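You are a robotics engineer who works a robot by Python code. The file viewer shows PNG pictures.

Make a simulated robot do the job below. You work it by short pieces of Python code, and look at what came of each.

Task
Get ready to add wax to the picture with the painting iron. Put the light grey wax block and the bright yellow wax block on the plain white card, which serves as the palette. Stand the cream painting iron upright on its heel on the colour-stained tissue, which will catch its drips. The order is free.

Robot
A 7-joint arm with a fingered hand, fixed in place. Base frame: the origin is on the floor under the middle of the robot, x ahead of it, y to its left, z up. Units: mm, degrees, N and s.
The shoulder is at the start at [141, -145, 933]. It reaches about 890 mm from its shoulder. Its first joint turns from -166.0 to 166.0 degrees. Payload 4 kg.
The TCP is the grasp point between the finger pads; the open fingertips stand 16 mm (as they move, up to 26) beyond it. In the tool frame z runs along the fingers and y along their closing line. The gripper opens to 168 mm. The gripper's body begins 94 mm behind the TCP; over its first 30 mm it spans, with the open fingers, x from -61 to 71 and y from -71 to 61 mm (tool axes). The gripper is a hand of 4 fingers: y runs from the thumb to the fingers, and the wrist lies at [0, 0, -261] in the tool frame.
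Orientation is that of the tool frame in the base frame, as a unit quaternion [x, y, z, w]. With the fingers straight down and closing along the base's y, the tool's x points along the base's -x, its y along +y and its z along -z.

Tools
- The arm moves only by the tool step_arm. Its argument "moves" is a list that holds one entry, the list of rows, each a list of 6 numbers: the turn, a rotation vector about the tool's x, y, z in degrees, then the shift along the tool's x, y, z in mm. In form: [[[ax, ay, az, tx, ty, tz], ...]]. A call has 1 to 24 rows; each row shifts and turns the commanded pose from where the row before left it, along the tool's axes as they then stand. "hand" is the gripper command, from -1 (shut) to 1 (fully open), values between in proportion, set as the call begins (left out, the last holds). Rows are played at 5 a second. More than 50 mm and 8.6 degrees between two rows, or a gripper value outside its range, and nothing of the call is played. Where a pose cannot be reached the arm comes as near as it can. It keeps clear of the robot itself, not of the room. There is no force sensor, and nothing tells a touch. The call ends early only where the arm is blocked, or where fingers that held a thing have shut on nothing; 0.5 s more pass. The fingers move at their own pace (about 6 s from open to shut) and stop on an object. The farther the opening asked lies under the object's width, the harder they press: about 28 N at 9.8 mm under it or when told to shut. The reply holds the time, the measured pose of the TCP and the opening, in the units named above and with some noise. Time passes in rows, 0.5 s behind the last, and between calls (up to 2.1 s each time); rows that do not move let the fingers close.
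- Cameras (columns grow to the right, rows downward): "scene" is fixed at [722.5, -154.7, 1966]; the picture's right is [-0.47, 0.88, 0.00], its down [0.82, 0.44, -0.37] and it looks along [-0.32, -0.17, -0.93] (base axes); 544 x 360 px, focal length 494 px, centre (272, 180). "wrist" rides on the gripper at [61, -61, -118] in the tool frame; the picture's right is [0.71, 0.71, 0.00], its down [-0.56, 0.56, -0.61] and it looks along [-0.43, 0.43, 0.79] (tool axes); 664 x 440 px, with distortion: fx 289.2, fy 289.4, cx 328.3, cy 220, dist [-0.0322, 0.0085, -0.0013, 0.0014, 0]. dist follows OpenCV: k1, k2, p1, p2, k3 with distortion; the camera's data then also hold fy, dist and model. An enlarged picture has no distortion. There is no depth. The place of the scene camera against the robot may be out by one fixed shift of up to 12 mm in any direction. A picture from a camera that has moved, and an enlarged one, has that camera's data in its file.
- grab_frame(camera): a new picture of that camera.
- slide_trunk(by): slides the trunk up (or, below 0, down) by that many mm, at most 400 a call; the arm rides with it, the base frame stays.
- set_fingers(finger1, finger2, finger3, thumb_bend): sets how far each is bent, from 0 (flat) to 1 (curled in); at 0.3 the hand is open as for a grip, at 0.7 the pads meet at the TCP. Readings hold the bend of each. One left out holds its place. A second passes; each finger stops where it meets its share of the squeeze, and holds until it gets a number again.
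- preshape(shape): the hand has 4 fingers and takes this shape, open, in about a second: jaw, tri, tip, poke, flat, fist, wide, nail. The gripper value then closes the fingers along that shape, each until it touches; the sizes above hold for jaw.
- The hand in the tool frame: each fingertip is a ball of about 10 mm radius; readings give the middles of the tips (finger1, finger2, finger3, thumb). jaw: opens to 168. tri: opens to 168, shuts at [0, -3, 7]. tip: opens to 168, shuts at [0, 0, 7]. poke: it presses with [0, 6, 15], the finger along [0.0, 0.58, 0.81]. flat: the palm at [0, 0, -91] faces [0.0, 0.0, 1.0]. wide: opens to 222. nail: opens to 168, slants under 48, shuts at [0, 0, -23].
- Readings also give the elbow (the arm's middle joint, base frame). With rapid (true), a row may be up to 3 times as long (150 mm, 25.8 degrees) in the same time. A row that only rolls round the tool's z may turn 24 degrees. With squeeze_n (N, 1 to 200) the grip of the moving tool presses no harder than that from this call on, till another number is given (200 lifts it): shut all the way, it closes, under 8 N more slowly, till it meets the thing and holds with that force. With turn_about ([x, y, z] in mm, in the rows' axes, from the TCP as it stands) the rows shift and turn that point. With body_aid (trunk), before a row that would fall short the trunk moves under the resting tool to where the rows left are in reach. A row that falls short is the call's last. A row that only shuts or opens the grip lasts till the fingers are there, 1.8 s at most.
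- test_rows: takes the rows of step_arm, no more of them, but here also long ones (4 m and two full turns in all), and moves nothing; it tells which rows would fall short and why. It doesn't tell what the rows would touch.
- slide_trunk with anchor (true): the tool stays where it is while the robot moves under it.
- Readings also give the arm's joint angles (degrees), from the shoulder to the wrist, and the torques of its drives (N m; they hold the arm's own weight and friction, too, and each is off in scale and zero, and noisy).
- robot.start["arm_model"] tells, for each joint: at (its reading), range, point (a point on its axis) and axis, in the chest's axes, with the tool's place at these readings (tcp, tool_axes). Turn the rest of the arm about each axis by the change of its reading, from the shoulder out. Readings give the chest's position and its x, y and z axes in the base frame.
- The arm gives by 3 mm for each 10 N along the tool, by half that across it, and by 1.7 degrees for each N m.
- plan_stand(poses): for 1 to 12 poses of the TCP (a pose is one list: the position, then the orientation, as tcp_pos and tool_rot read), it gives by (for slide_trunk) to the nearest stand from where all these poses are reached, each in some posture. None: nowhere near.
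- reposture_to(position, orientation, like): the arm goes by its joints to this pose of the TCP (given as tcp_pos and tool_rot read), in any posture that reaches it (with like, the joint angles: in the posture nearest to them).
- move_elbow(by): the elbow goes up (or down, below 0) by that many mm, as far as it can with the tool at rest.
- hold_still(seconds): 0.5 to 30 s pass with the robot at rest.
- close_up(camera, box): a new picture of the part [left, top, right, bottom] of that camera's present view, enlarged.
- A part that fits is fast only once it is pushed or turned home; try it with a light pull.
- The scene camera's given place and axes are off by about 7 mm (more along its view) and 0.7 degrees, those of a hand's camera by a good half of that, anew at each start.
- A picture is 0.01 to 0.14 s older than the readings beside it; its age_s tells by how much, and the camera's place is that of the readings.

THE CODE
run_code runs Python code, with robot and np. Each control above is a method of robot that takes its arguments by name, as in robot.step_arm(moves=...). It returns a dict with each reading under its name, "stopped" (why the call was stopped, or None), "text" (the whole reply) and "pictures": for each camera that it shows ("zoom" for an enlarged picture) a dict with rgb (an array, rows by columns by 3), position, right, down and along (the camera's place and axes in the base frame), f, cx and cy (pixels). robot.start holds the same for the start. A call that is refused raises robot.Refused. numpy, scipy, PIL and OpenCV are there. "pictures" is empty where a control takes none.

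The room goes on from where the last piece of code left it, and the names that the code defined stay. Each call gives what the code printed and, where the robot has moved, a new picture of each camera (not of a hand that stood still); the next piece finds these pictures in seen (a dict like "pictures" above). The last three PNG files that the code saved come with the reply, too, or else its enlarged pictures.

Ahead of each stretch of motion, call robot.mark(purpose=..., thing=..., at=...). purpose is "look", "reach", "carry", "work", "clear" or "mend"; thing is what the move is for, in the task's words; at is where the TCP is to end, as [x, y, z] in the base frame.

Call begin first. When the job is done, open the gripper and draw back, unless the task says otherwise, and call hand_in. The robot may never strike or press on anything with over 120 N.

Request:
begin()

```text
The code runs in /workdir/runs/start0.
t: 0.0
tcp_pos: [361.3, -159.7, 1044.6]
tool_rot: [0.0, 1.0, -0.001, -0.001]
width: 168.0
shape: jaw
bend: [0.3, 0.3, 0.3, 0.3]
fingertips: [[94.2, -0.5, 6.7], [-0.2, 93.0, 7.1], [-93.1, 0.5, 7.2], [-0.1, -92.6, 6.8]]
joint angles: [60.7, -47.6, -20.9, 110.9, -27.3, 90.0, -75.7]
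joint torques: [0.17, -0.42, -2.87, -6.25, 0.01, 0.02, 0.0]
elbow: [84.2, -129.9, 1270.3]
trunk travel left (down, up): [-497.0, 93.0]
chest position: [0.4, -0.1, 1012.2]
chest axes: [[1.0, 0.0, 0.0], [0.0, 1.0, 0.0], [0.0, 0.0, 1.0]]
at 0 s; pictures: scene, wrist
```

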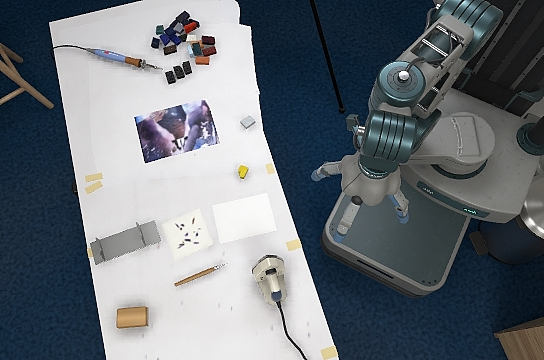

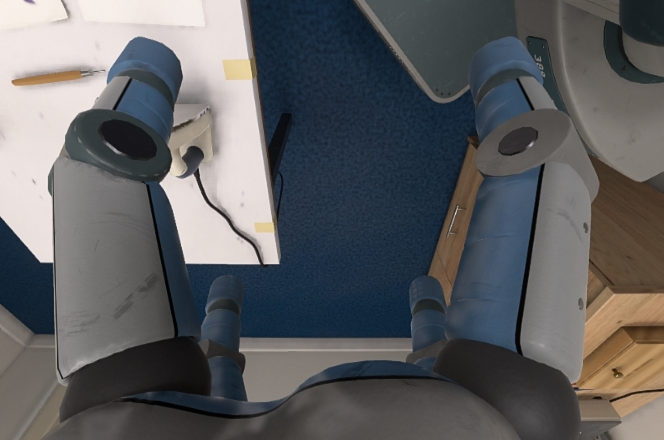

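```python
from PIL import Image
import cv2
print({k:v for k,v in robot.start.items() if k not in('pictures',)})
for k,p in robot.start['pictures'].items(): print(k,{a:b for a,b in p.items() if a!='rgb'})
def zoom(cam,box,name):
    r=robot.close_up(camera=cam,box=box); p=r['pictures']['zoom']; Image.fromarray(p['rgb']).save(name); print(name,p['rgb'].shape,{a:b for a,b in p.items() if a!='rgb'}); return p
z1=zoom('scene',[225,240,325,330],'z1.png')
z2=zoom('scene',[150,100,310,280],'z2.png')
z3=zoom('scene',[120,0,260,110],'z3.png')
```

```text
{'stopped': None, 'text': 't: 0.0\ntcp_pos: [361.3, -159.7, 1044.6]\ntool_rot: [0.0, 1.0, -0.001, -0.001]\nwidth: 168.0\nshape: jaw\nbend: [0.3, 0.3, 0.3, 0.3]\nfingertips: [[94.2, -0.5, 6.7], [-0.2, 93.0, 7.1], [-93.1, 0.5, 7.2], [-0.1, -92.6, 6.8]]\njoint angles: [60.7, -47.6, -20.9, 110.9, -27.3, 90.0, -75.7]\njoint torques: [0.17, -0.42, -2.87, -6.25, 0.01, 0.02, 0.0]\nelbow: [84.2, -129.9, 1270.3]\ntrunk travel left (down, up): [-497.0, 93.0]\nchest position: [0.4, -0.1, 1012.2]\nchest axes: [[1.0, 0.0, 0.0], [0.0, 1.0, 0.0], [0.0, 0.0, 1.0]]', 't': 0.0, 'tcp_pos': [361.3, -159.7, 1044.6], 'tool_rot': [0.0, 1.0, -0.001, -0.001], 'width': 168.0, 'shape': 'jaw', 'bend': [0.3, 0.3, 0.3, 0.3], 'fingertips': [[94.2, -0.5, 6.7], [-0.2, 93.0, 7.1], [-93.1, 0.5, 7.2], [-0.1, -92.6, 6.8]], 'joint angles': [60.7, -47.6, -20.9, 110.9, -27.3, 90.0, -75.7], 'joint torques': [0.17, -0.42, -2.87, -6.25, 0.01, 0.02, 0.0], 'elbow': [84.2, -129.9, 1270.3], 'trunk travel left (down, up)': [-497.0, 93.0], 'chest position': [0.4, -0.1, 1012.2], 'chest axes': [[1.0, 0.0, 0.0], [0.0, 1.0, 0.0], [0.0, 0.0, 1.0]], 'arm_model': {'at': [60.71, -47.65, -20.92, 110.95, -27.33, 89.97, -75.74], 'range': [[-164.0, 164.0], [-135.0, 135.0], [-84.0, 118.0], [2.0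, 147.0], [-84.0, 84.0], [-115.0, 115.0], [-172.0, 172.0]], 'point': [[60.0, 0.0, -159.7], [141.2, -144.7, -79.7], [141.2, -144.7, 0.1], [82.7, -131.2, 257.9], [288.8, -179.0, 293.7], [361.4, -160.5, 293.7], [361.4, -160.5, 223.7]], 'axis': [[0.0, 0.0, -1.0], [0.0, 0.0, -1.0], [0.226, 0.9741, 0.0], [0.226, 0.9741, 0.0], [-0.0005, 0.0001, -1.0], [-0.2463, 0.9692, 0.0002], [-0.0001, 0.0002, -1.0]], 'slides': [False, False, False, False, False, False, False], 'tcp': [361.4, -160.5, 32.9], 'tool_axes': [[-1.0, -0.0001, 0.0001], [-0.0001, 1.0, 0.0002], [-0.0001, 0.0002, -1.0]]}}
scene {'position': array([ 722.5, -154.7, 1966. ]), 'right': array([-0.4724,  0.8814,  0.    ]), 'down': array([ 0.8198,  0.4394, -0.3672]), 'along': array([-0.3236, -0.1735, -0.9302]), 'f': 494.5, 'cx': 272.0, 'cy': 180.0, 'age_s': 0.06}
wrist {'position': array([ 299.2, -221.1, 1163.2]), 'right': array([-0.708 ,  0.7062, -0.0011]), 'down': array([0.5567, 0.5592, 0.6143]), 'along': array([ 0.4345,  0.4343, -0.789 ]), 'f': 289.2, 'cx': 328.3, 'cy': 220.0, 'fy': 289.4, 'dist': array([-0.0322,  0.0085, -0.0013,  0.0014,  0.    ]), 'model': 'radial', 'age_s': 0.048}
z1.png (360, 544, 3) {'position': array([ 722.5, -154.7, 1966. ]), 'right': array([-0.4724,  0.8814,  0.    ]), 'down': array([ 0.8198,  0.4394, -0.3672]), 'along': array([-0.3236, -0.1735, -0.9302]), 'f': 1978.2, 'cx': 260.0, 'cy': -240.0, 'age_s': 0.06}
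z2.png (360, 544, 3) {'position': array([ 722.5, -154.7, 1966. ]), 'right': array([-0.4724,  0.8814,  0.    ]), 'down': array([ 0.8198,  0.4394, -0.3672]), 'along': array([-0.3236, -0.1735, -0.9302]), 'f': 989.1, 'cx': 356.0, 'cy': 160.0, 'age_s': 0.06}
z3.png (360, 544, 3) {'position': array([ 722.5, -154.7, 1966. ]), 'right': array([-0.4724,  0.8814,  0.    ]), 'down': array([ 0.8198,  0.4394, -0.3672]), 'along': array([-0.3236, -0.1735, -0.9302]), 'f': 1618.5, 'cx': 540.4, 'cy': 589.1, 'age_s': 0.06}
at 0 s; pictures: z1.png, z2.png, z3.png
```

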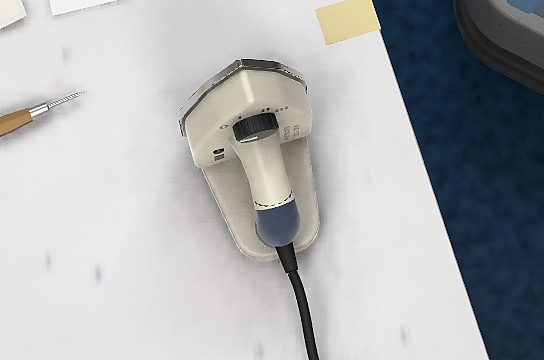

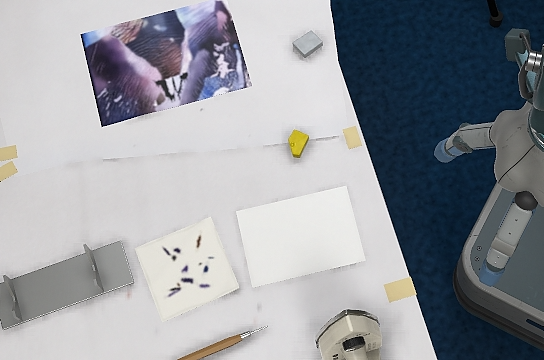

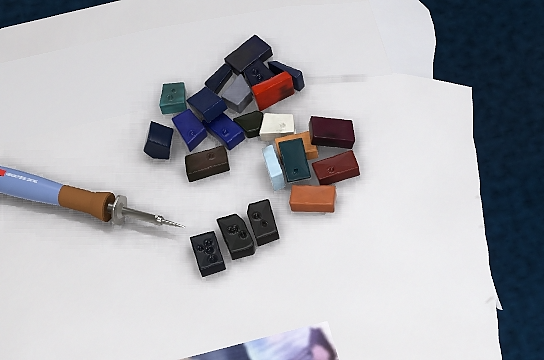

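```python
z1=zoom('scene',[235,248,305,308],'z1.png')
z2=zoom('wrist',[130,80,280,200],'z2.png')
z3=zoom('scene',[205,105,290,190],'z3.png')
```

```text
z1.png (360, 544, 3) {'position': array([ 722.5, -154.7, 1966. ]), 'right': array([-0.4724,  0.8814,  0.    ]), 'down': array([ 0.8198,  0.4394, -0.3672]), 'along': array([-0.3236, -0.1735, -0.9302]), 'f': 2967.3, 'cx': 284.0, 'cy': -408.0, 'age_s': 0.06}
z2.png (441, 664, 3) {'position': array([ 299.2, -221.1, 1163.2]), 'right': array([-0.708 ,  0.7062, -0.0011]), 'down': array([0.5567, 0.5592, 0.6143]), 'along': array([ 0.4345,  0.4343, -0.789 ]), 'f': 1040.5, 'cx': 783.5, 'cy': 512.3, 'age_s': 0.048}
z3.png (360, 544, 3) {'position': array([ 722.5, -154.7, 1966. ]), 'right': array([-0.4724,  0.8814,  0.    ]), 'down': array([ 0.8198,  0.4394, -0.3672]), 'along': array([-0.3236, -0.1735, -0.9302]), 'f': 2094.5, 'cx': 375.8, 'cy': 317.6, 'age_s': 0.06}
at 0 s; pictures: z1.png, z2.png, z3.png
```

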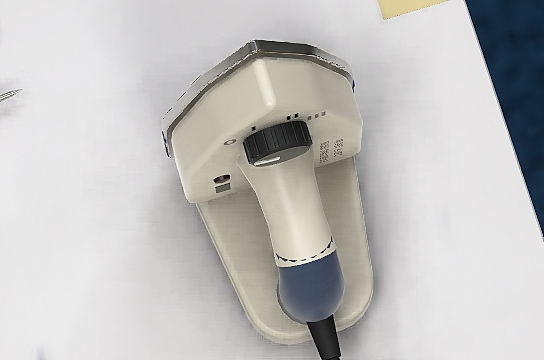

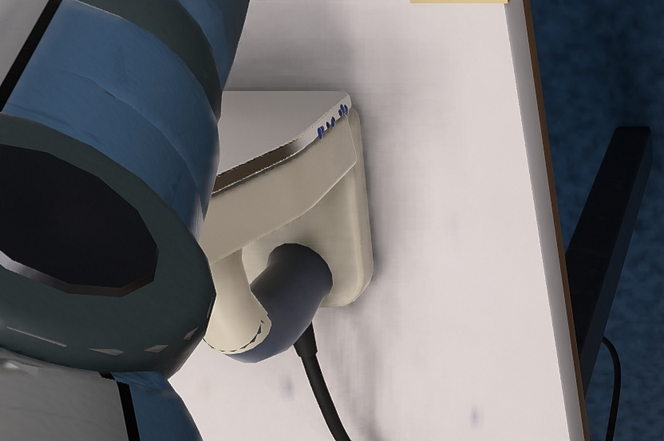

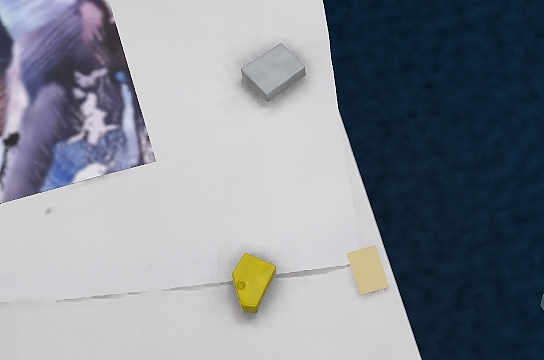

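```python
from scipy.spatial.transform import Rotation as Rot
def ray(p,uv):
    u,v=uv
    if 'dist' in p and p['dist'] is not None:
        K=np.array([[p['f'],0,p['cx']],[0,p.get('fy',p['f']),p['cy']],[0,0,1]])
        x,y=cv2.undistortPoints(np.array([[[u,v]]],float),K,np.array(p['dist']))[0,0]
    else: x,y=(u-p['cx'])/p['f'],(v-p['cy'])/p.get('fy',p['f'])
    d=np.array(p['along'])+x*np.array(p['right'])+y*np.array(p['down'])
    return np.array(p['position'],float),d/np.linalg.norm(d)
def onz(p,uv,z):
    o,d=ray(p,uv); return o+d*(z-o[2])/d[2]
def tri(*obs):
    A=np.zeros((3,3));b=np.zeros(3);rs=[ray(p,uv) for p,uv in obs]
    for o,d in rs:
        M=np.eye(3)-np.outer(d,d);A+=M;b+=M@o
    x=np.linalg.solve(A,b)
    return x.round(1),[round(float(np.linalg.norm(np.cross(x-o,d))),1) for o,d in rs]
def proj(p,X):
    X=np.atleast_2d(X)-np.array(p['position'])
    c=np.stack([X@np.array(p['right']),X@np.array(p['down']),X@np.array(p['along'])],1)
    if 'dist' in p and p['dist'] is not None:
        K=np.array([[p['f'],0,p['cx']],[0,p.get('fy',p['f']),p['cy']],[0,0,1]])
        return cv2.projectPoints(c,np.zeros(3),np.zeros(3),K,np.array(p['dist']))[0][:,0]
    return np.stack([p['cx']+p['f']*c[:,0]/c[:,2],p['cy']+p['f']*c[:,1]/c[:,2]],1)
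S0=robot.start['pictures']['scene'];W0=robot.start['pictures']['wrist']
Ziron=z1; Zwiron=z2; Zblocks=z3
a=zoom('wrist',[0,0,270,180],'z1.png')
b=zoom('scene',[160,190,310,290],'z2.png')
c=zoom('scene',[240,270,375,360],'z3.png')
```

```text
z1.png (441, 664, 3) {'position': array([ 299.2, -221.1, 1163.2]), 'right': array([-0.708 ,  0.7062, -0.0011]), 'down': array([0.5567, 0.5592, 0.6143]), 'along': array([ 0.4345,  0.4343, -0.789 ]), 'f': 682.4, 'cx': 801.9, 'cy': 534.3, 'age_s': 0.048}
z2.png (360, 544, 3) {'position': array([ 722.5, -154.7, 1966. ]), 'right': array([-0.4724,  0.8814,  0.    ]), 'down': array([ 0.8198,  0.4394, -0.3672]), 'along': array([-0.3236, -0.1735, -0.9302]), 'f': 1780.4, 'cx': 405.2, 'cy': -36.0, 'age_s': 0.06}
z3.png (360, 544, 3) {'position': array([ 722.5, -154.7, 1966. ]), 'right': array([-0.4724,  0.8814,  0.    ]), 'down': array([ 0.8198,  0.4394, -0.3672]), 'along': array([-0.3236, -0.1735, -0.9302]), 'f': 1978.2, 'cx': 130.0, 'cy': -360.0, 'age_s': 0.06}
at 0 s; pictures: z1.png, z2.png, z3.png
```

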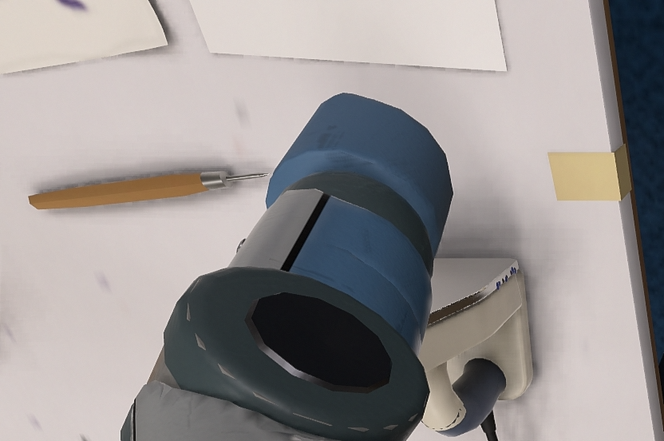

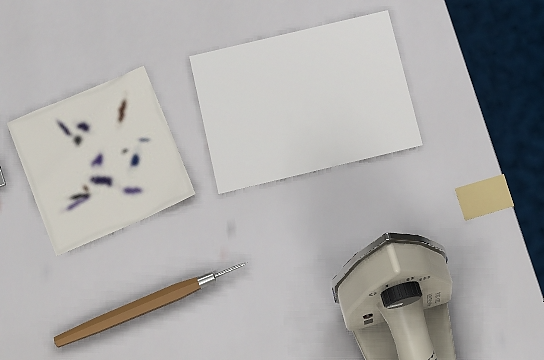

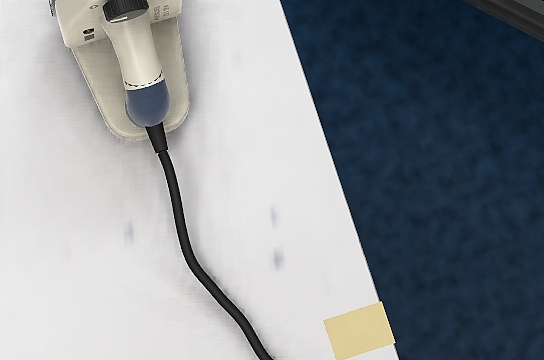

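```python
pairs={'card_br':((506,71),(422.5,145.5)),'card_bl':((211,53),(218.5,193.5)),'tissue':((167.5,44),(194,194)),'tapeTL':((548,152),(455.5,187)),'tapeBL':((557,200),(465,220)),'scribeTip':((267,175),(246,264)),'scribeEnd':((29,201),(54,342))}
for k,(w,s) in pairs.items(): print(k,tri((a,w),(b,s)))
print('tape2',tri((W0,(254.5,223)),(c,(324,320))))
Za,Zb,Zc=a,b,c
```

```text
card_br (array([ 419.1, -303.9,  765.8]), [0.2, 0.2])
card_bl (array([ 515.3, -411.5,  759.7]), [1.5, 1.5])
tissue (array([ 524.2, -425.5,  763.4]), [1.4, 1.4])
tapeTL (array([ 434.5, -270.2,  766.2]), [0.5, 0.5])
tapeBL (array([ 451.5, -254.3,  764. ]), [0.9, 0.9])
scribeTip (array([ 549.1, -370.2,  764.1]), [0.5, 0.5])
scribeEnd (array([ 655.4, -457.7,  761.4]), [0.6, 0.6])
tape2 (array([622.3, -83.7, 755.9]), [2.4, 2.4])
at 0 s; pictures: none, as the robot has not moved
```

```python
ZT=763
card=np.array([onz(Zb,uv,ZT) for uv in [(189.5,56),(388,10),(422.5,145.5),(218.5,193.5)]]);print('card',card.round(1),card.mean(0),np.linalg.norm(card-np.roll(card,1,0),axis=1))
tis=np.array([onz(Zb,uv,ZT) for uv in [(8,122),(145,66),(194,194),(57,254)]]);print('tissue',tis.round(1),tis.mean(0),np.linalg.norm(tis-np.roll(tis,1,0),axis=1))
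g=zoom('scene',[228,107,268,137],'z1.png')
y=zoom('scene',[223,157,263,187],'z2.png')
for nm,pts in dict(grey=[(241,69),(281,43),(305,66),(266,93)],yellow=[(245,252),(276,266),(257,305),(241,304),(233,274)]).items():
    P=np.array([onz(Zblocks,uv,ZT+15) for uv in pts]);print(nm,P.round(1),P.mean(0),np.linalg.norm(P-np.roll(P,1,0),axis=1))
for uv in [(196,204),(252,330),(293,344),(345,330),(375,280),(356,155)]: print(uv,onz(Ziron,uv,ZT+8).round(1))
print(tri((Ziron,(320,317)),(Zwiron,(303,325))))
print(tri((Zc,(161,151)),(Zwiron,(307,356))))
```

```text
card [[ 438.6 -481.2  763. ]
 [ 341.2 -373.2  763. ]
 [ 418.4 -304.1  763. ]
 [ 515.3 -412.3  763. ]] [ 428.35772911 -392.66666815  763.        ] [103.09008562 145.4212035  103.62146678 145.23789734]
tissue [[ 540.8 -568.5  763. ]
 [ 460.  -505.2  763. ]
 [ 523.6 -427.   763. ]
 [ 603.8 -488.   763. ]] [ 532.02543765 -497.16965368  763.        ] [102.20951329 102.61594865 100.79746886 100.79532916]
z1.png (360, 544, 3) {'position': array([ 722.5, -154.7, 1966. ]), 'right': array([-0.4724,  0.8814,  0.    ]), 'down': array([ 0.8198,  0.4394, -0.3672]), 'along': array([-0.3236, -0.1735, -0.9302]), 'f': 5934.6, 'cx': 560.0, 'cy': 876.0, 'age_s': 0.06}
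z2.png (360, 544, 3) {'position': array([ 722.5, -154.7, 1966. ]), 'right': array([-0.4724,  0.8814,  0.    ]), 'down': array([ 0.8198,  0.4394, -0.3672]), 'along': array([-0.3236, -0.1735, -0.9302]), 'f': 5934.6, 'cx': 620.0, 'cy': 276.0, 'age_s': 0.06}
grey [[ 199.3 -533.1  778. ]
 [ 170.7 -519.7  778. ]
 [ 178.  -498.   778. ]
 [ 206.7 -510.5  778. ]] [ 188.67864974 -515.33185297  778.        ] [23.74056636 31.53539845 22.87479366 31.32314729]
yellow [[ 309.  -468.   778. ]
 [ 308.1 -446.6  778. ]
 [ 336.2 -444.2  778. ]
 [ 340.3 -453.1  778. ]
 [ 325.3 -467.3  778. ]] [ 323.78133097 -455.84728773  778.        ] [16.31982578 21.46386299 28.18220767  9.81725634 20.59756183]
(196, 204) [ 555.6 -284.2  771. ]
(252, 330) [ 588.4 -240.9  771. ]
(293, 344) [ 585.5 -224.2  771. ]
(345, 330) [ 571.1 -208.6  771. ]
(375, 280) [ 548.3 -207.2  771. ]
(356, 155) [ 507.9 -236.9  771. ]
(array([ 573.7, -218.3,  790. ]), [0.3, 0.3])
(array([ 585.7, -208.7,  789.3]), [1.0, 1.0])
at 0 s; pictures: z1.png, z2.png
```

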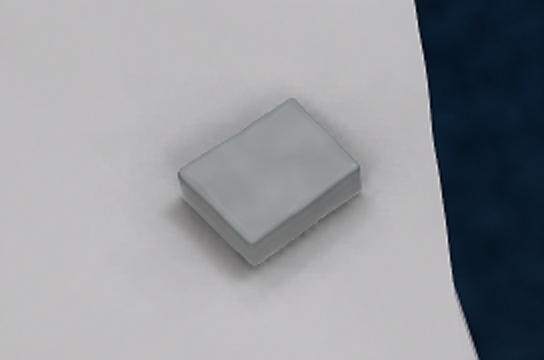

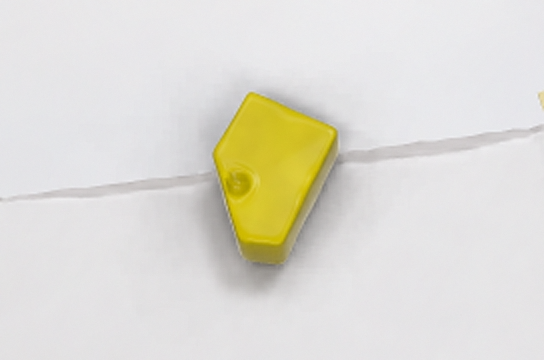

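```python
Zg,Zy=g,y
def height(p,top,bot,zt=ZT):
    B=onz(p,bot,zt);o,d=ray(p,top);t=((B-o)[:2]@d[:2])/(d[:2]@d[:2]);return (o+d*t)[2]-zt
print(height(Zg,(251,244),(254,267)),height(Zg,(360,168),(361,191)),height(Zy,(286,243),(286,264)),height(Zy,(241,241),(244,261)))
G=np.array([onz(Zg,uv,ZT+12) for uv in [(177,173),(292,97),(361,168),(251,246)]]);print(G.round(1),G.mean(0))
Y=np.array([onz(Zy,uv,ZT+12) for uv in [(251,91),(338,129),(286,245),(240,242),(213,153)]]);print(Y.round(1),Y.mean(0))
for P in (G,Y):
    d=np.roll(P,-1,0)-P;print(np.linalg.norm(d,axis=1).round(1),np.degrees(np.arctan2(d[:,1],d[:,0])).round(1))
def Rdown(yaw): # yaw = base direction of tool y
    a=np.radians(yaw);y=np.array([np.cos(a),np.sin(a),0]);z=np.array([0,0,-1.]);return Rot.from_matrix(np.stack([np.cross(y,z),y,z],1))
print(robot.plan_stand(poses=[[319,-456,780,*Rdown(94).as_quat()],[189,-515,780,*Rdown(66).as_quat()],[428,-393,780,*Rdown(90).as_quat()],[550,-240,850,*Rdown(132).as_quat()],[532,-497,850,*Rdown(132).as_quat()]])['text'])
```

```text
11.233849017377679 10.968247610268918 12.063057881352506 11.690178618540358
[[ 198.4 -534.1  775. ]
 [ 169.  -520.6  775. ]
 [ 177.6 -498.   775. ]
 [ 206.6 -510.2  775. ]] [ 187.89288838 -515.71727506  775.        ]
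[[ 308.  -468.4  775. ]
 [ 306.8 -447.3  775. ]
 [ 335.9 -443.9  775. ]
 [ 340.  -453.   775. ]
 [ 324.6 -468.5  775. ]] [ 323.08138749 -456.20748296  775.        ]
[32.3 24.2 31.5 25.2] [ 155.4   69.3  -22.9 -109.1]
[21.2 29.3 10.  21.8 16.7] [  93.     6.6  -65.8 -134.8  179.8]
by: 0.0
at 0 s; pictures: scene, wrist
```

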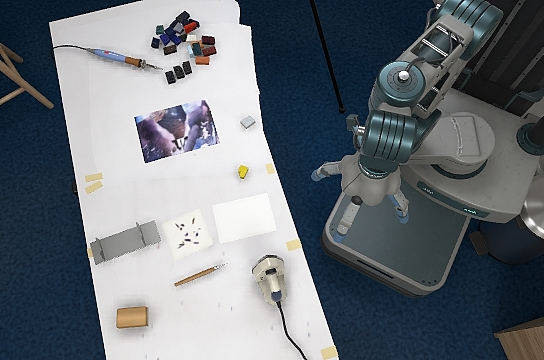

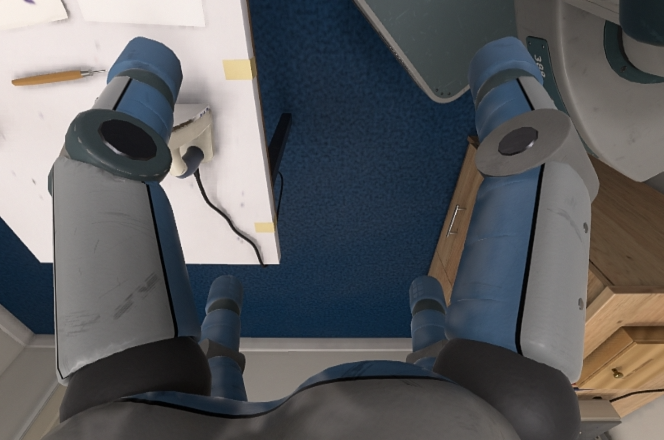

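```python
from scipy.spatial.transform import Slerp
from scipy.interpolate import CubicSpline
cur={'p':np.array(robot.start['tcp_pos'],float),'R':Rot.from_quat(robot.start['tool_rot'])}
def H(w): return float(np.clip(-1+2*w/168,-1,1))
def path_pts(p0,ways,blend=40):
    P=[np.array(p0,float)]+[np.array(w,float) for w in ways];out=[P[0]]
    for i in range(1,len(P)-1):
        a,b,c=P[i-1],P[i],P[i+1]
        la,lc=np.linalg.norm(a-b),np.linalg.norm(c-b)
        s=b+(a-b)/la*min(blend,la*(0.5 if i>1 else 0.7));e=b+(c-b)/lc*min(blend,lc*(0.5 if i<len(P)-2 else 0.7))
        for t in np.linspace(0,1,15): out.append((1-t)**2*s+2*t*(1-t)*b+t*t*e)
    out.append(P[-1]);return np.array(out)
def mkrows(ways,R1=None,vmax=35,wmax=7,n=None,blend=40,rspan=(0,1)):
    p0,R0=cur['p'],cur['R'];R1=R0 if R1 is None else R1
    pts=path_pts(p0,ways,blend);s=np.r_[0,np.cumsum(np.linalg.norm(np.diff(pts,axis=0),axis=1))]
    ang=np.degrees((R0.inv()*R1).magnitude())
    if n is None: n=int(min(24,max(2,np.ceil(max(s[-1]/vmax,ang/wmax/(rspan[1]-rspan[0]))*1.5))))
    t=np.arange(1,n+1)/n;u=3*t*t-2*t**3
    sl=Slerp([0,1],Rot.concatenate([R0,R1]));rows=[];pp,RR=p0,R0
    for ui in u:
        p=np.array([np.interp(ui*s[-1],s,pts[:,k]) for k in range(3)]);R=sl(np.clip((ui-rspan[0])/(rspan[1]-rspan[0]),0,1))
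        rows.append([*np.degrees((RR.inv()*R).as_rotvec()),*RR.inv().apply(p-pp)]);pp,RR=p,R
    return [[float(round(x,4)) for x in r] for r in rows],pp,RR
def show(r):
    print({k:r.get(k) for k in('stopped','t','tcp_pos','tool_rot','width','fingertips','bend','joint angles','joint torques','elbow')})
def go(ways,R1=None,hand=None,squeeze=None,**kw):
    global last
    rows,p,R=mkrows(ways,R1,**kw);args={}
    if hand is not None: args['hand']=hand
    if squeeze is not None: args['squeeze_n']=squeeze
    r=robot.step_arm(moves=[rows],**args);last=r
    cur['p'],cur['R']=p,R
    show(r);print('cmd',p.round(1),'err',(np.array(r['tcp_pos'])-p).round(1),np.degrees((R.inv()*Rot.from_quat(r['tool_rot'])).as_rotvec()).round(2))
    if r['stopped']: print(r['text'])
    return r
def test(ways,R1=None,**kw):
    rows,p,R=mkrows(ways,R1,**kw);print(robot.test_rows(moves=[rows])['text'])
test([[319,-457,865],[319,-457,780]],Rdown(93))
```

```text
every row is in reach
fingertips at the last pose, as now bent (base frame): [[227.0, -462.0, 773.0], [315.0, -364.0, 773.0], [412.0, -452.0, 773.0], [324.0, -550.0, 773.0]]
at 0 s; pictures: scene, wrist
```

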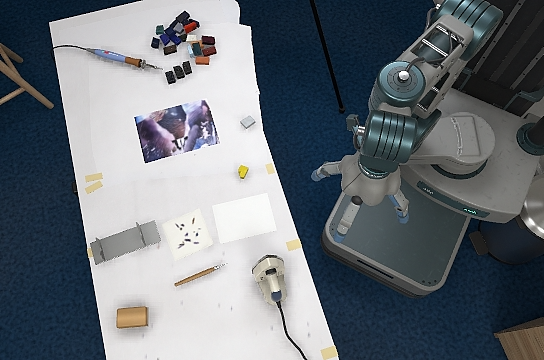

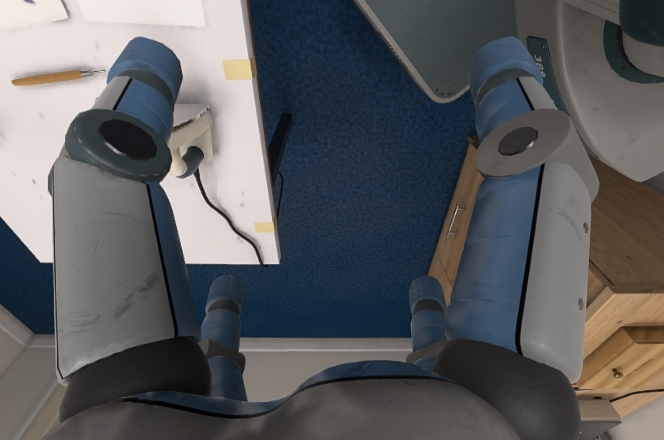

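```python
robot.mark(purpose='reach',thing='bright yellow wax block',at=[319,-457,782])
r=robot.preshape(shape='tip');show(r)
r=go([[321,-445,925],[319,-457,860]],Rdown(93),hand=H(46),vmax=30,blend=60)
W1=r['pictures'].get('wrist');print(r['pictures'].keys())
```

```text
{'stopped': None, 't': 0.9, 'tcp_pos': [361.3, -159.6, 1044.6], 'tool_rot': [0.0, 1.0, -0.001, -0.001], 'width': 168.0, 'fingertips': [[120.9, -1.2, -10.4], [-0.2, 93.0, 7.1], [-121.0, 0.7, -10.1], [-0.1, -92.6, 6.8]], 'bend': [0.07, 0.3, 0.07, 0.3], 'joint angles': [60.7, -47.6, -20.9, 110.9, -27.3, 90.0, -75.7], 'joint torques': [0.27, -0.39, -2.78, -6.23, 0.0, 0.01, -0.01], 'elbow': [84.2, -129.9, 1270.3]}
{'stopped': None, 't': 5.2, 'tcp_pos': [319.0, -457.0, 858.2], 'tool_rot': [-0.025, 1.0, 0.003, 0.003], 'width': 46.0, 'fingertips': [[123.3, -0.2, -12.9], [-0.5, 33.5, 7.0], [-123.6, -0.4, -12.9], [-0.1, -32.4, 7.5]], 'bend': [0.05, 0.59, 0.05, 0.59], 'joint angles': [70.9, -14.8, 16.3, 108.5, -0.6, 55.1, -148.5], 'joint torques': [-0.12, -0.48, -8.54, -5.62, 0.11, -0.06, 0.01], 'elbow': [175.8, -246.0, 1253.9]}
cmd [ 319. -457.  860.] err [ 0.   0.  -1.8] [-0.33 -0.35  0.14]
dict_keys([])
at 5 s; pictures: scene, wrist
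```

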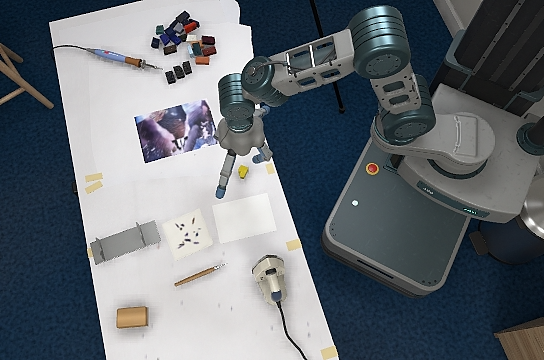

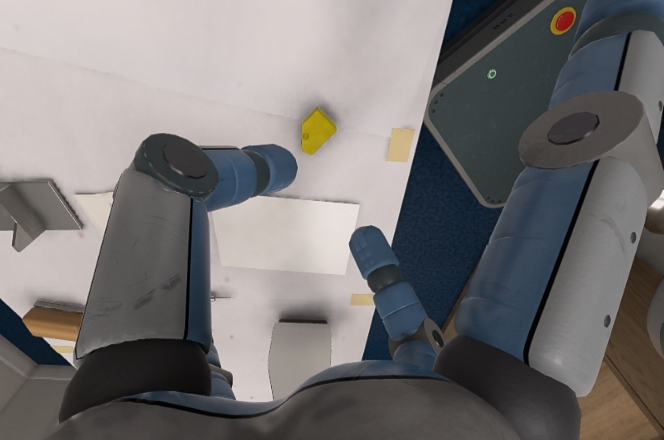

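```python
W1=seen['wrist'];S1=seen['scene']
a1=zoom('wrist',[270,95,380,168],'z1.png')
b1=zoom('wrist',[200,120,440,320],'z2.png')
c1=zoom('wrist',[200,280,400,413],'z3.png')
```

```text
z1.png (441, 664, 3) {'position': array([ 260.3, -522.5,  976.9]), 'right': array([-7.417e-01,  6.708e-01, -7.000e-04]), 'down': array([0.5268, 0.5831, 0.6184]), 'along': array([ 0.4151,  0.4583, -0.7859]), 'f': 1730.6, 'cx': 352.6, 'cy': 751.5, 'age_s': 0.022}
z2.png (441, 664, 3) {'position': array([ 260.3, -522.5,  976.9]), 'right': array([-7.417e-01,  6.708e-01, -7.000e-04]), 'down': array([0.5268, 0.5831, 0.6184]), 'along': array([ 0.4151,  0.4583, -0.7859]), 'f': 630.6, 'cx': 351.0, 'cy': 219.7, 'age_s': 0.022}
z3.png (441, 664, 3) {'position': array([ 260.3, -522.5,  976.9]), 'right': array([-7.417e-01,  6.708e-01, -7.000e-04]), 'down': array([0.5268, 0.5831, 0.6184]), 'along': array([ 0.4151,  0.4583, -0.7859]), 'f': 929.4, 'cx': 426.2, 'cy': -193.4, 'age_s': 0.022}
at 5 s; pictures: z1.png, z2.png, z3.png
```

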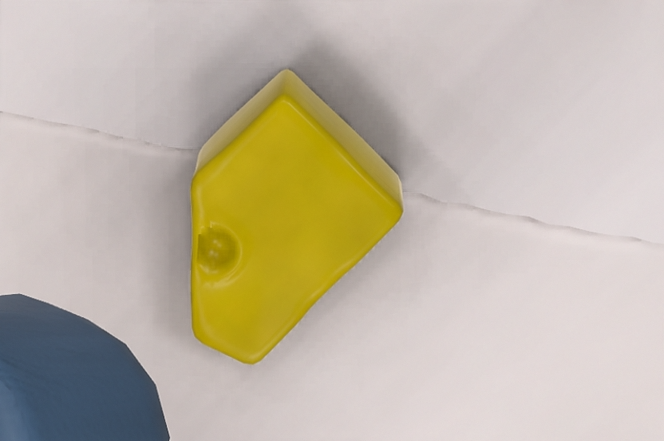

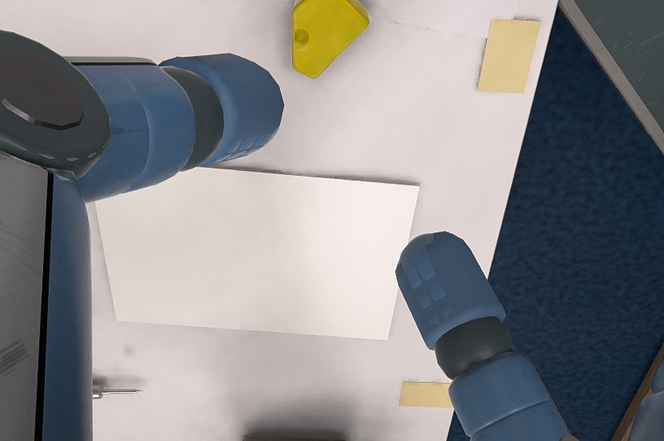

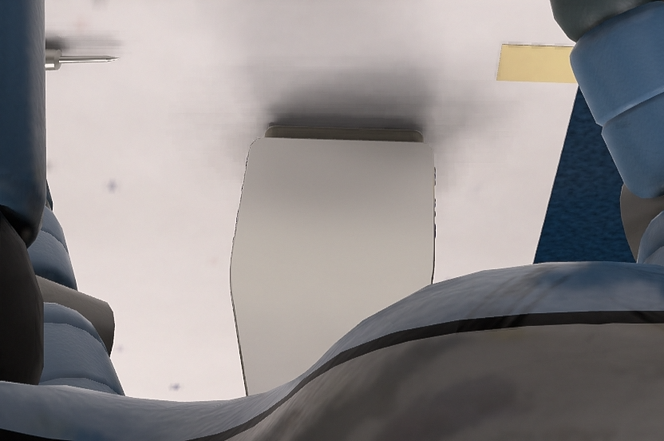

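```python
print('card_br',tri((Za,(506,71)),(b1,(387.5,339.5))),tri((Zb,(422.5,145.5)),(b1,(387.5,339.5))))
print('card_bl',tri((Za,(211,53)),(b1,(116.5,320.5))),tri((Zb,(218.5,193.5)),(b1,(116.5,320.5))))
print('card_tr',tri((Zb,(388,10)),(b1,(419,186))))
print('tapeTL',tri((Za,(548,152)),(c1,(501,43))))
print('tapeBL',tri((Za,(557,200)),(c1,(497,80))))
print('tip',tri((Za,(267,175)),(c1,(118,58))))
yp=[(286,94),(403,208),(253,365),(193,336),(192,180)]
for w,s in zip(yp,[(251,91),(338,129),(286,245),(240,242),(213,153)]): print(tri((a1,w),(Zy,s)),onz(a1,w,775).round(1))
print(height(a1,(286,94),(287,68)))
def tipsW(r): return np.array(r['tcp_pos'])+Rot.from_quat(r['tool_rot']).apply(np.array(r['fingertips']))
im=b1['rgb'].copy()
for T in tipsW(last):
    uv=proj(b1,T)[0];d=(T-b1['position'])@b1['along'];cv2.circle(im,(int(uv[0]),int(uv[1])),int(10*b1['f']/d),(255,0,0),1)
Image.fromarray(im).save('z1.png')
```

```text
card_br (array([ 426.2, -309. ,  742.1]), [0.0, 0.0]) (array([ 418.7, -309.7,  747.6]), [5.6, 5.6])
card_bl (array([ 525.8, -418.8,  741.3]), [0.3, 0.3]) (array([ 514.7, -419. ,  749.4]), [4.1, 4.1])
card_tr (array([ 341.5, -379.4,  749.3]), [5.9, 5.9])
tapeTL (array([ 443.7, -274.2,  740.6]), [0.5, 0.5])
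tapeBL (array([ 460.3, -257.2,  741.5]), [0.1, 0.1])
tip (array([ 559.9, -376. ,  746.6]), [0.3, 0.3])
(array([ 307.7, -474.9,  765.2]), [5.0, 5.0]) [ 308.5 -480.8  775. ]
(array([ 306.5, -454.1,  762.9]), [5.4, 5.4]) [ 307.3 -461.8  775. ]
(array([ 335.6, -451.1,  763. ]), [5.6, 5.6]) [ 334.6 -459.2  775. ]
(array([ 339.1, -459.9,  763.1]), [4.9, 4.9]) [ 337.5 -467.1  775. ]
(array([ 323.9, -475.1,  764.7]), [4.7, 4.7]) [ 323.5 -481.   775. ]
9.68530743252063
at 5 s; pictures: z1.png
```

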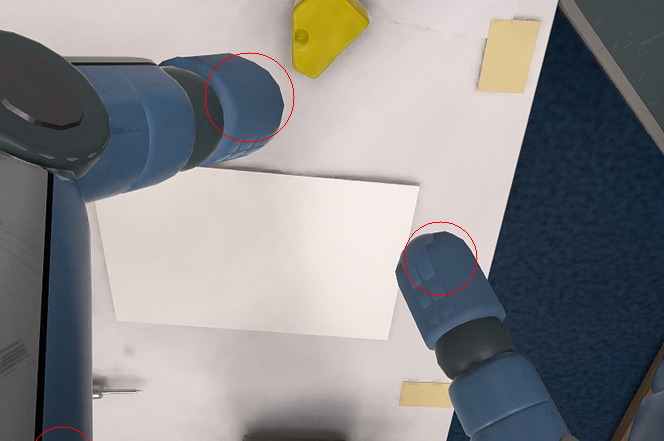

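```python
ZT=741.5
print(height(a1,(286,94),(287,68),ZT))
Yw=np.array([onz(a1,w,ZT+11) for w in yp]);print(Yw.round(1))
Ys=np.array([onz(Zy,s,ZT+11) for s in [(251,91),(338,129),(286,245),(240,242),(213,153)]]);print((Yw-Ys).round(1))
d=np.roll(Yw,-1,0)-Yw;print(np.linalg.norm(d,axis=1).round(1),np.degrees(np.arctan2(d[:,1],d[:,0])).round(1))
m=cv2.moments(Yw[:,:2].astype(np.float32));print(m['m10']/m['m00'],m['m01']/m['m00'])
for w,s in [((387.5,339.5),(422.5,145.5)),((116.5,320.5),(218.5,193.5)),((419,186),(388,10))]: print(onz(b1,w,ZT).round(1),(onz(b1,w,ZT)-onz(Zb,s,ZT)).round(1))
im=W0['rgb'].copy();im=cv2.resize(im,None,fx=2,fy=2,interpolation=cv2.INTER_CUBIC)
def sph(p,T,rad=10):
    o=np.array(p['position']);d=(T-o)/np.linalg.norm(T-o);e1=np.cross(d,[0,0,1.]);e1/=np.linalg.norm(e1);e2=np.cross(d,e1)
    t=np.linspace(0,2*np.pi,40)[:,None];return proj(p,T+rad*(np.cos(t)*e1+np.sin(t)*e2))
for T in tipsW(robot.start): cv2.polylines(im,[(sph(W0,T)*2).astype(np.int32)],True,(255,0,0),1)
Image.fromarray(im).save('z1.png')
```

```text
10.658818932283225
[[ 313.8 -476.1  752.5]
 [ 312.5 -455.   752.5]
 [ 342.9 -452.2  752.5]
 [ 346.  -460.9  752.5]
 [ 330.6 -476.4  752.5]]
[[13.7 -1.8  0. ]
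 [13.5 -2.2  0. ]
 [14.3 -2.8  0. ]
 [13.3 -2.3  0. ]
 [13.4 -2.   0. ]]
[21.1 30.5  9.3 21.9 16.7] [  93.6    5.3  -70.2 -135.   179.1]
327.5528214518668 -463.7674427065367
[ 426.6 -308.4  741.5] [13.7 -1.7  0. ]
[ 526.  -419.   741.5] [14.4 -2.1  0. ]
[ 348.5 -378.9  741.5] [14.2 -1.9  0. ]
at 5 s; pictures: z1.png
```

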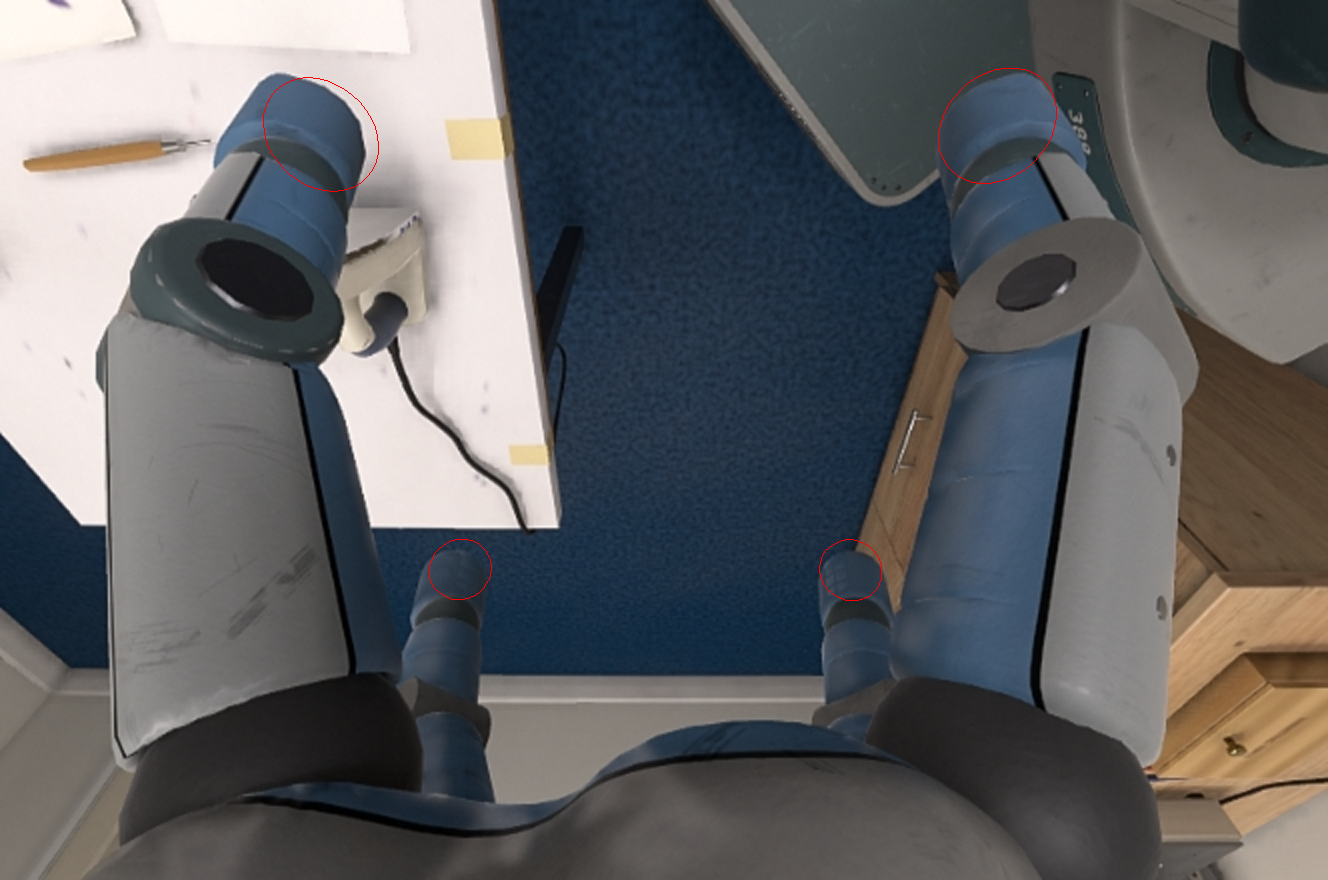

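```python
robot.mark(purpose='reach',thing='bright yellow wax block',at=[324,-464.4,761])
r=go([[324,-464.4,815],[324,-464.4,763]],Rdown(92.5),vmax=22)
```

```text
{'stopped': None, 't': 6.9, 'tcp_pos': [324.2, -464.7, 763.3], 'tool_rot': [-0.021, 1.0, 0.004, 0.002], 'width': 46.0, 'fingertips': [[123.3, -0.2, -12.9], [-0.5, 33.5, 7.0], [-123.6, -0.4, -12.9], [-0.1, -32.4, 7.5]], 'bend': [0.05, 0.59, 0.05, 0.59], 'joint angles': [70.5, -14.3, 30.2, 110.4, -0.5, 39.7, -148.2], 'joint torques': [0.39, -0.51, -9.63, -4.48, 0.08, -0.08, 0.03], 'elbow': [206.1, -290.6, 1222.0]}
cmd [ 324.  -464.4  763. ] err [ 0.2 -0.3  0.3] [-0.45 -0.24  0.09]
at 7 s; pictures: scene, wrist
```

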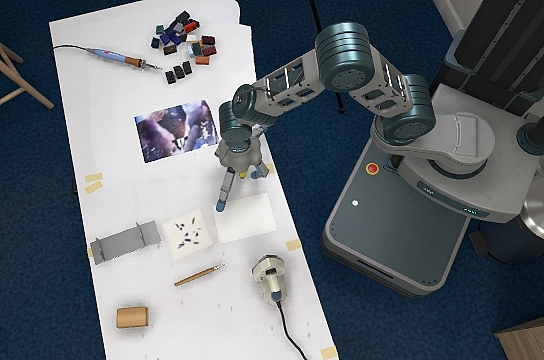

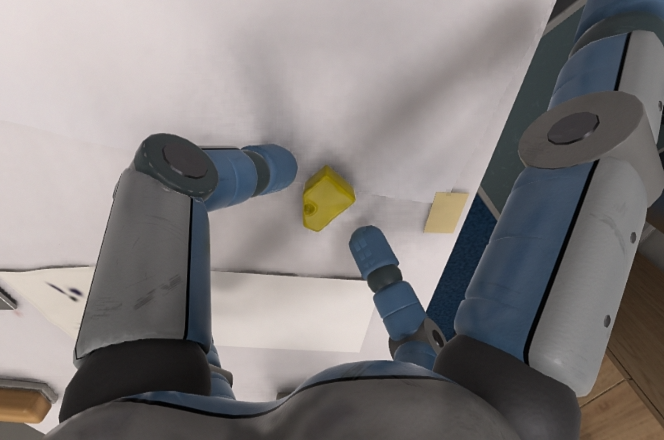

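```python
W2=seen['wrist']
a2=zoom('wrist',[235,130,415,260],'z1.png')
b2=zoom('wrist',[330,170,510,300],'z2.png')
```

```text
z1.png (441, 664, 3) {'position': array([ 265.7, -529.2,  880.6]), 'right': array([-0.7363,  0.6767,  0.002 ]), 'down': array([0.5313, 0.5762, 0.621 ]), 'along': array([ 0.419 ,  0.4583, -0.7838]), 'f': 974.9, 'cx': 343.7, 'cy': 304.7, 'age_s': 0.046}
z2.png (441, 664, 3) {'position': array([ 265.7, -529.2,  880.6]), 'right': array([-0.7363,  0.6767,  0.002 ]), 'down': array([0.5313, 0.5762, 0.621 ]), 'along': array([ 0.419 ,  0.4583, -0.7838]), 'f': 968.8, 'cx': 21.2, 'cy': 168.5, 'age_s': 0.046}
at 7 s; pictures: z1.png, z2.png
```

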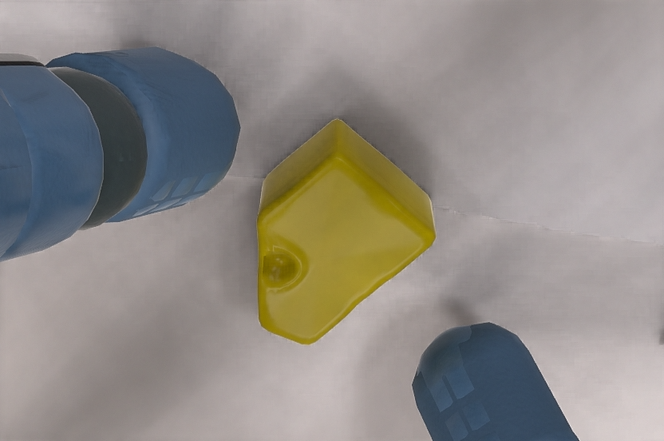

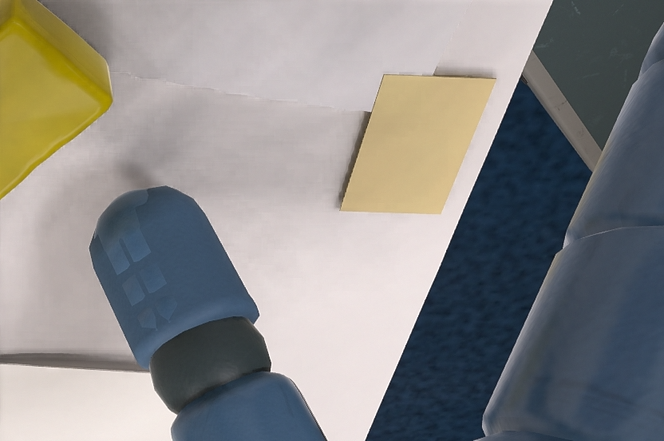

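```python
yp2=[(336,154),(436,238),(309,345),(260,322),(258,218)]
for w,s in zip(yp,yp2): print(tri((a1,w),(a2,s)),onz(a2,s,ZT+11).round(1))
print('base',tri((a1,(287,68)),(a2,(338,118))))
print('tape',tri((b1,(477,91)),(b2,(340.5,210))),tri((b1,(491,19)),(b2,(384,74))),tri((b1,(524,93)),(b2,(441,213))))
print(tipsW(last).round(1))
print('shadow',onz(a2,(458,310),ZT))
```

```text
(array([ 313.6, -477.3,  756.1]), [0.7, 0.7]) [ 315.6 -476.2  752.5]
(array([ 312. , -456.6,  756.8]), [0.6, 0.6]) [ 314.2 -454.3  752.5]
(array([ 342. , -453.6,  756. ]), [0.5, 0.5]) [ 344.6 -451.8  752.5]
(array([ 345.8, -461.7,  754. ]), [0.5, 0.5]) [ 347.2 -461.2  752.5]
(array([ 329.5, -477.7,  757.2]), [0.5, 0.5]) [ 332.3 -476.1  752.5]
base (array([ 313.8, -477.1,  744.5]), [0.5, 0.5])
tape (array([ 301.3, -401.8,  744.1]), [0.3, 0.3]) (array([ 280.3, -422. ,  742.7]), [0.3, 0.3]) (array([ 287.8, -388. ,  743.7]), [0.4, 0.4])
[[ 201.  -470.2  775.7]
 [ 323.3 -431.2  756.6]
 [ 447.7 -460.   776.7]
 [ 325.7 -497.   755.5]]
shadow [ 325.52744945 -432.785982    741.5       ]
at 7 s; pictures: none, as the robot has not moved
```

```python
def grip(hand,squeeze=None,n=1):
    global last
    args={} if squeeze is None else {'squeeze_n':squeeze}
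    r=robot.step_arm(moves=[[[0]*6]*n],hand=hand,**args);last=r;show(r);return r
r=go([[324,-465.2,760.4]],hand=-1,squeeze=9,n=5)
```

```text
{'stopped': None, 't': 9.5, 'tcp_pos': [324.7, -465.6, 764.7], 'tool_rot': [-0.022, 1.0, 0.005, 0.002], 'width': 18.0, 'fingertips': [[100.1, 0.6, 4.8], [-0.5, 12.9, 4.4], [-99.7, 0.4, 3.8], [0.0, -11.5, 4.5]], 'bend': [0.25, 0.69, 0.25, 0.67], 'joint angles': [70.5, -14.2, 30.2, 109.9, -0.7, 40.2, -148.4], 'joint torques': [1.22, 0.22, -7.23, -3.95, 0.58, -0.57, 0.0], 'elbow': [205.5, -293.3, 1219.3]}
cmd [ 324.  -465.2  760.4] err [ 0.7 -0.4  4.3] [-0.57 -0.24 -0.02]
at 10 s; pictures: scene, wrist
```

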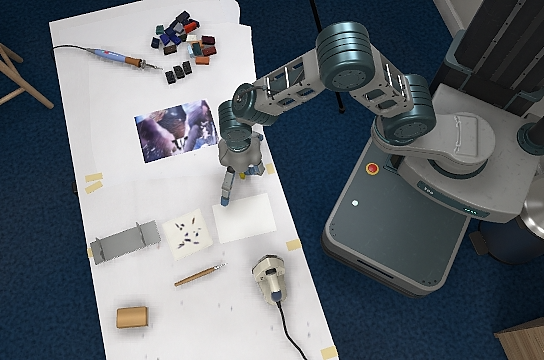

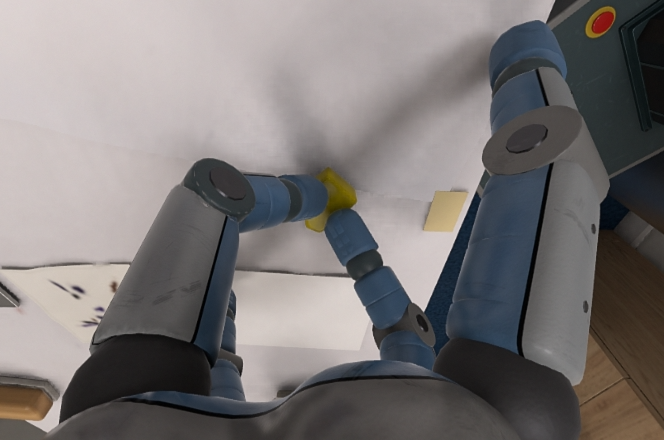

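```python
print(last['text'])
a3=zoom('wrist',[265,145,395,245],'z1.png')
b3=zoom('scene',[205,135,295,215],'z2.png')
```

```text
t: 9.5
tcp_pos: [324.7, -465.6, 764.7]
tool_rot: [-0.022, 1.0, 0.005, 0.002]
width: 18.0
shape: tip
bend: [0.25, 0.69, 0.25, 0.67]
fingertips: [[100.1, 0.6, 4.8], [-0.5, 12.9, 4.4], [-99.7, 0.4, 3.8], [0.0, -11.5, 4.5]]
joint angles: [70.5, -14.2, 30.2, 109.9, -0.7, 40.2, -148.4]
joint torques: [1.22, 0.22, -7.23, -3.95, 0.58, -0.57, 0.0]
elbow: [205.5, -293.3, 1219.3]
joints allow a turn about the tool's z of: [340.0, -30.0]
trunk travel left (down, up): [-497.0, 93.0]
chest position: [0.3, -0.1, 1013.2]
chest axes: [[1.0, 0.0003, 0.0004], [-0.0003, 1.0, -0.0007], [-0.0004, 0.0007, 1.0]]
z1.png (441, 664, 3) {'position': array([ 264.4, -528.4,  881.4]), 'right': array([-0.7365,  0.6763,  0.0025]), 'down': array([0.5306, 0.5755, 0.6223]), 'along': array([ 0.4194,  0.4597, -0.7828]), 'f': 1271.0, 'cx': 324.8, 'cy': 330.4, 'age_s': 0.041}
z2.png (360, 544, 3) {'position': array([ 722.5, -154.7, 1966. ]), 'right': array([-0.4724,  0.8814,  0.    ]), 'down': array([ 0.8198,  0.4394, -0.3672]), 'along': array([-0.3236, -0.1735, -0.9302]), 'f': 2225.5, 'cx': 371.0, 'cy': 202.5, 'age_s': 0.086}
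at 10 s; pictures: z1.png, z2.png
```

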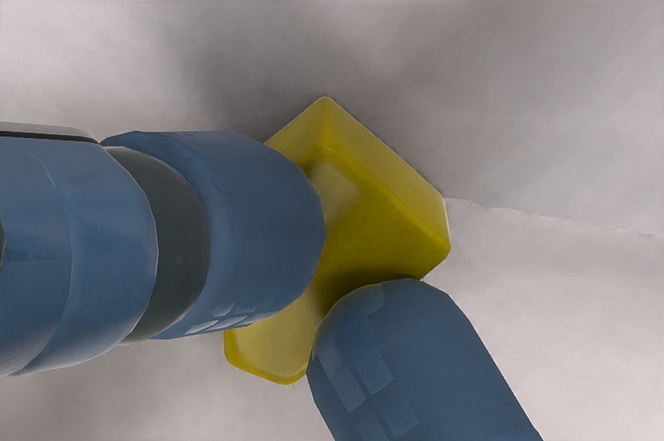

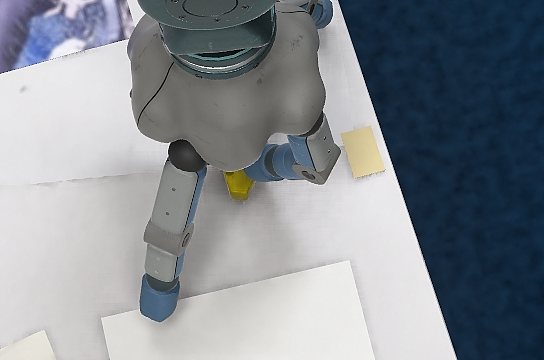

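```python
print(onz(a3,(324,96),ZT),onz(a2,(338,118),ZT))
robot.mark(purpose='mend',thing='bright yellow wax block',at=[324,-465.2,756])
r=go([[324,-465.2,763]],hand=H(40),n=6)
print(r['width'])
if r['width']>36: r=go([[324,-465.2,756]],n=4)
```

```text
[ 314.59024325 -473.35762235  741.5       ] [ 315.24777719 -476.19453141  741.5       ]
{'stopped': None, 't': 11.6, 'tcp_pos': [325.5, -465.7, 764.1], 'tool_rot': [-0.021, 1.0, 0.004, 0.002], 'width': 40.6, 'fingertips': [[124.3, 0.0, -12.9], [0.7, 30.1, 7.1], [-124.4, -0.3, -12.8], [0.3, -28.9, 6.5]], 'bend': [0.04, 0.6, 0.04, 0.6], 'joint angles': [70.5, -14.3, 30.3, 109.9, -0.5, 40.0, -148.3], 'joint torques': [0.22, -0.45, -9.45, -4.78, -0.01, 0.03, 0.0], 'elbow': [205.5, -293.3, 1219.3]}
cmd [ 324.  -465.2  763. ] err [ 1.5 -0.5  1.1] [-0.45 -0.24  0.09]
40.6
{'stopped': None, 't': 12.7, 'tcp_pos': [325.9, -466.4, 759.0], 'tool_rot': [-0.021, 1.0, 0.005, 0.002], 'width': 40.8, 'fingertips': [[124.3, 0.0, -12.9], [0.7, 30.1, 7.1], [-124.4, -0.3, -12.8], [0.3, -28.9, 6.5]], 'bend': [0.04, 0.6, 0.04, 0.6], 'joint angles': [70.5, -14.2, 31.3, 109.7, -0.5, 39.2, -148.4], 'joint torques': [0.57, 0.0, -8.64, -4.8, 0.04, -0.31, -0.05], 'elbow': [207.1, -296.3, 1217.1]}
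cmd [ 324.  -465.2  756. ] err [ 1.9 -1.2  3. ] [-0.57 -0.24  0.09]
at 13 s; pictures: scene, wrist
```

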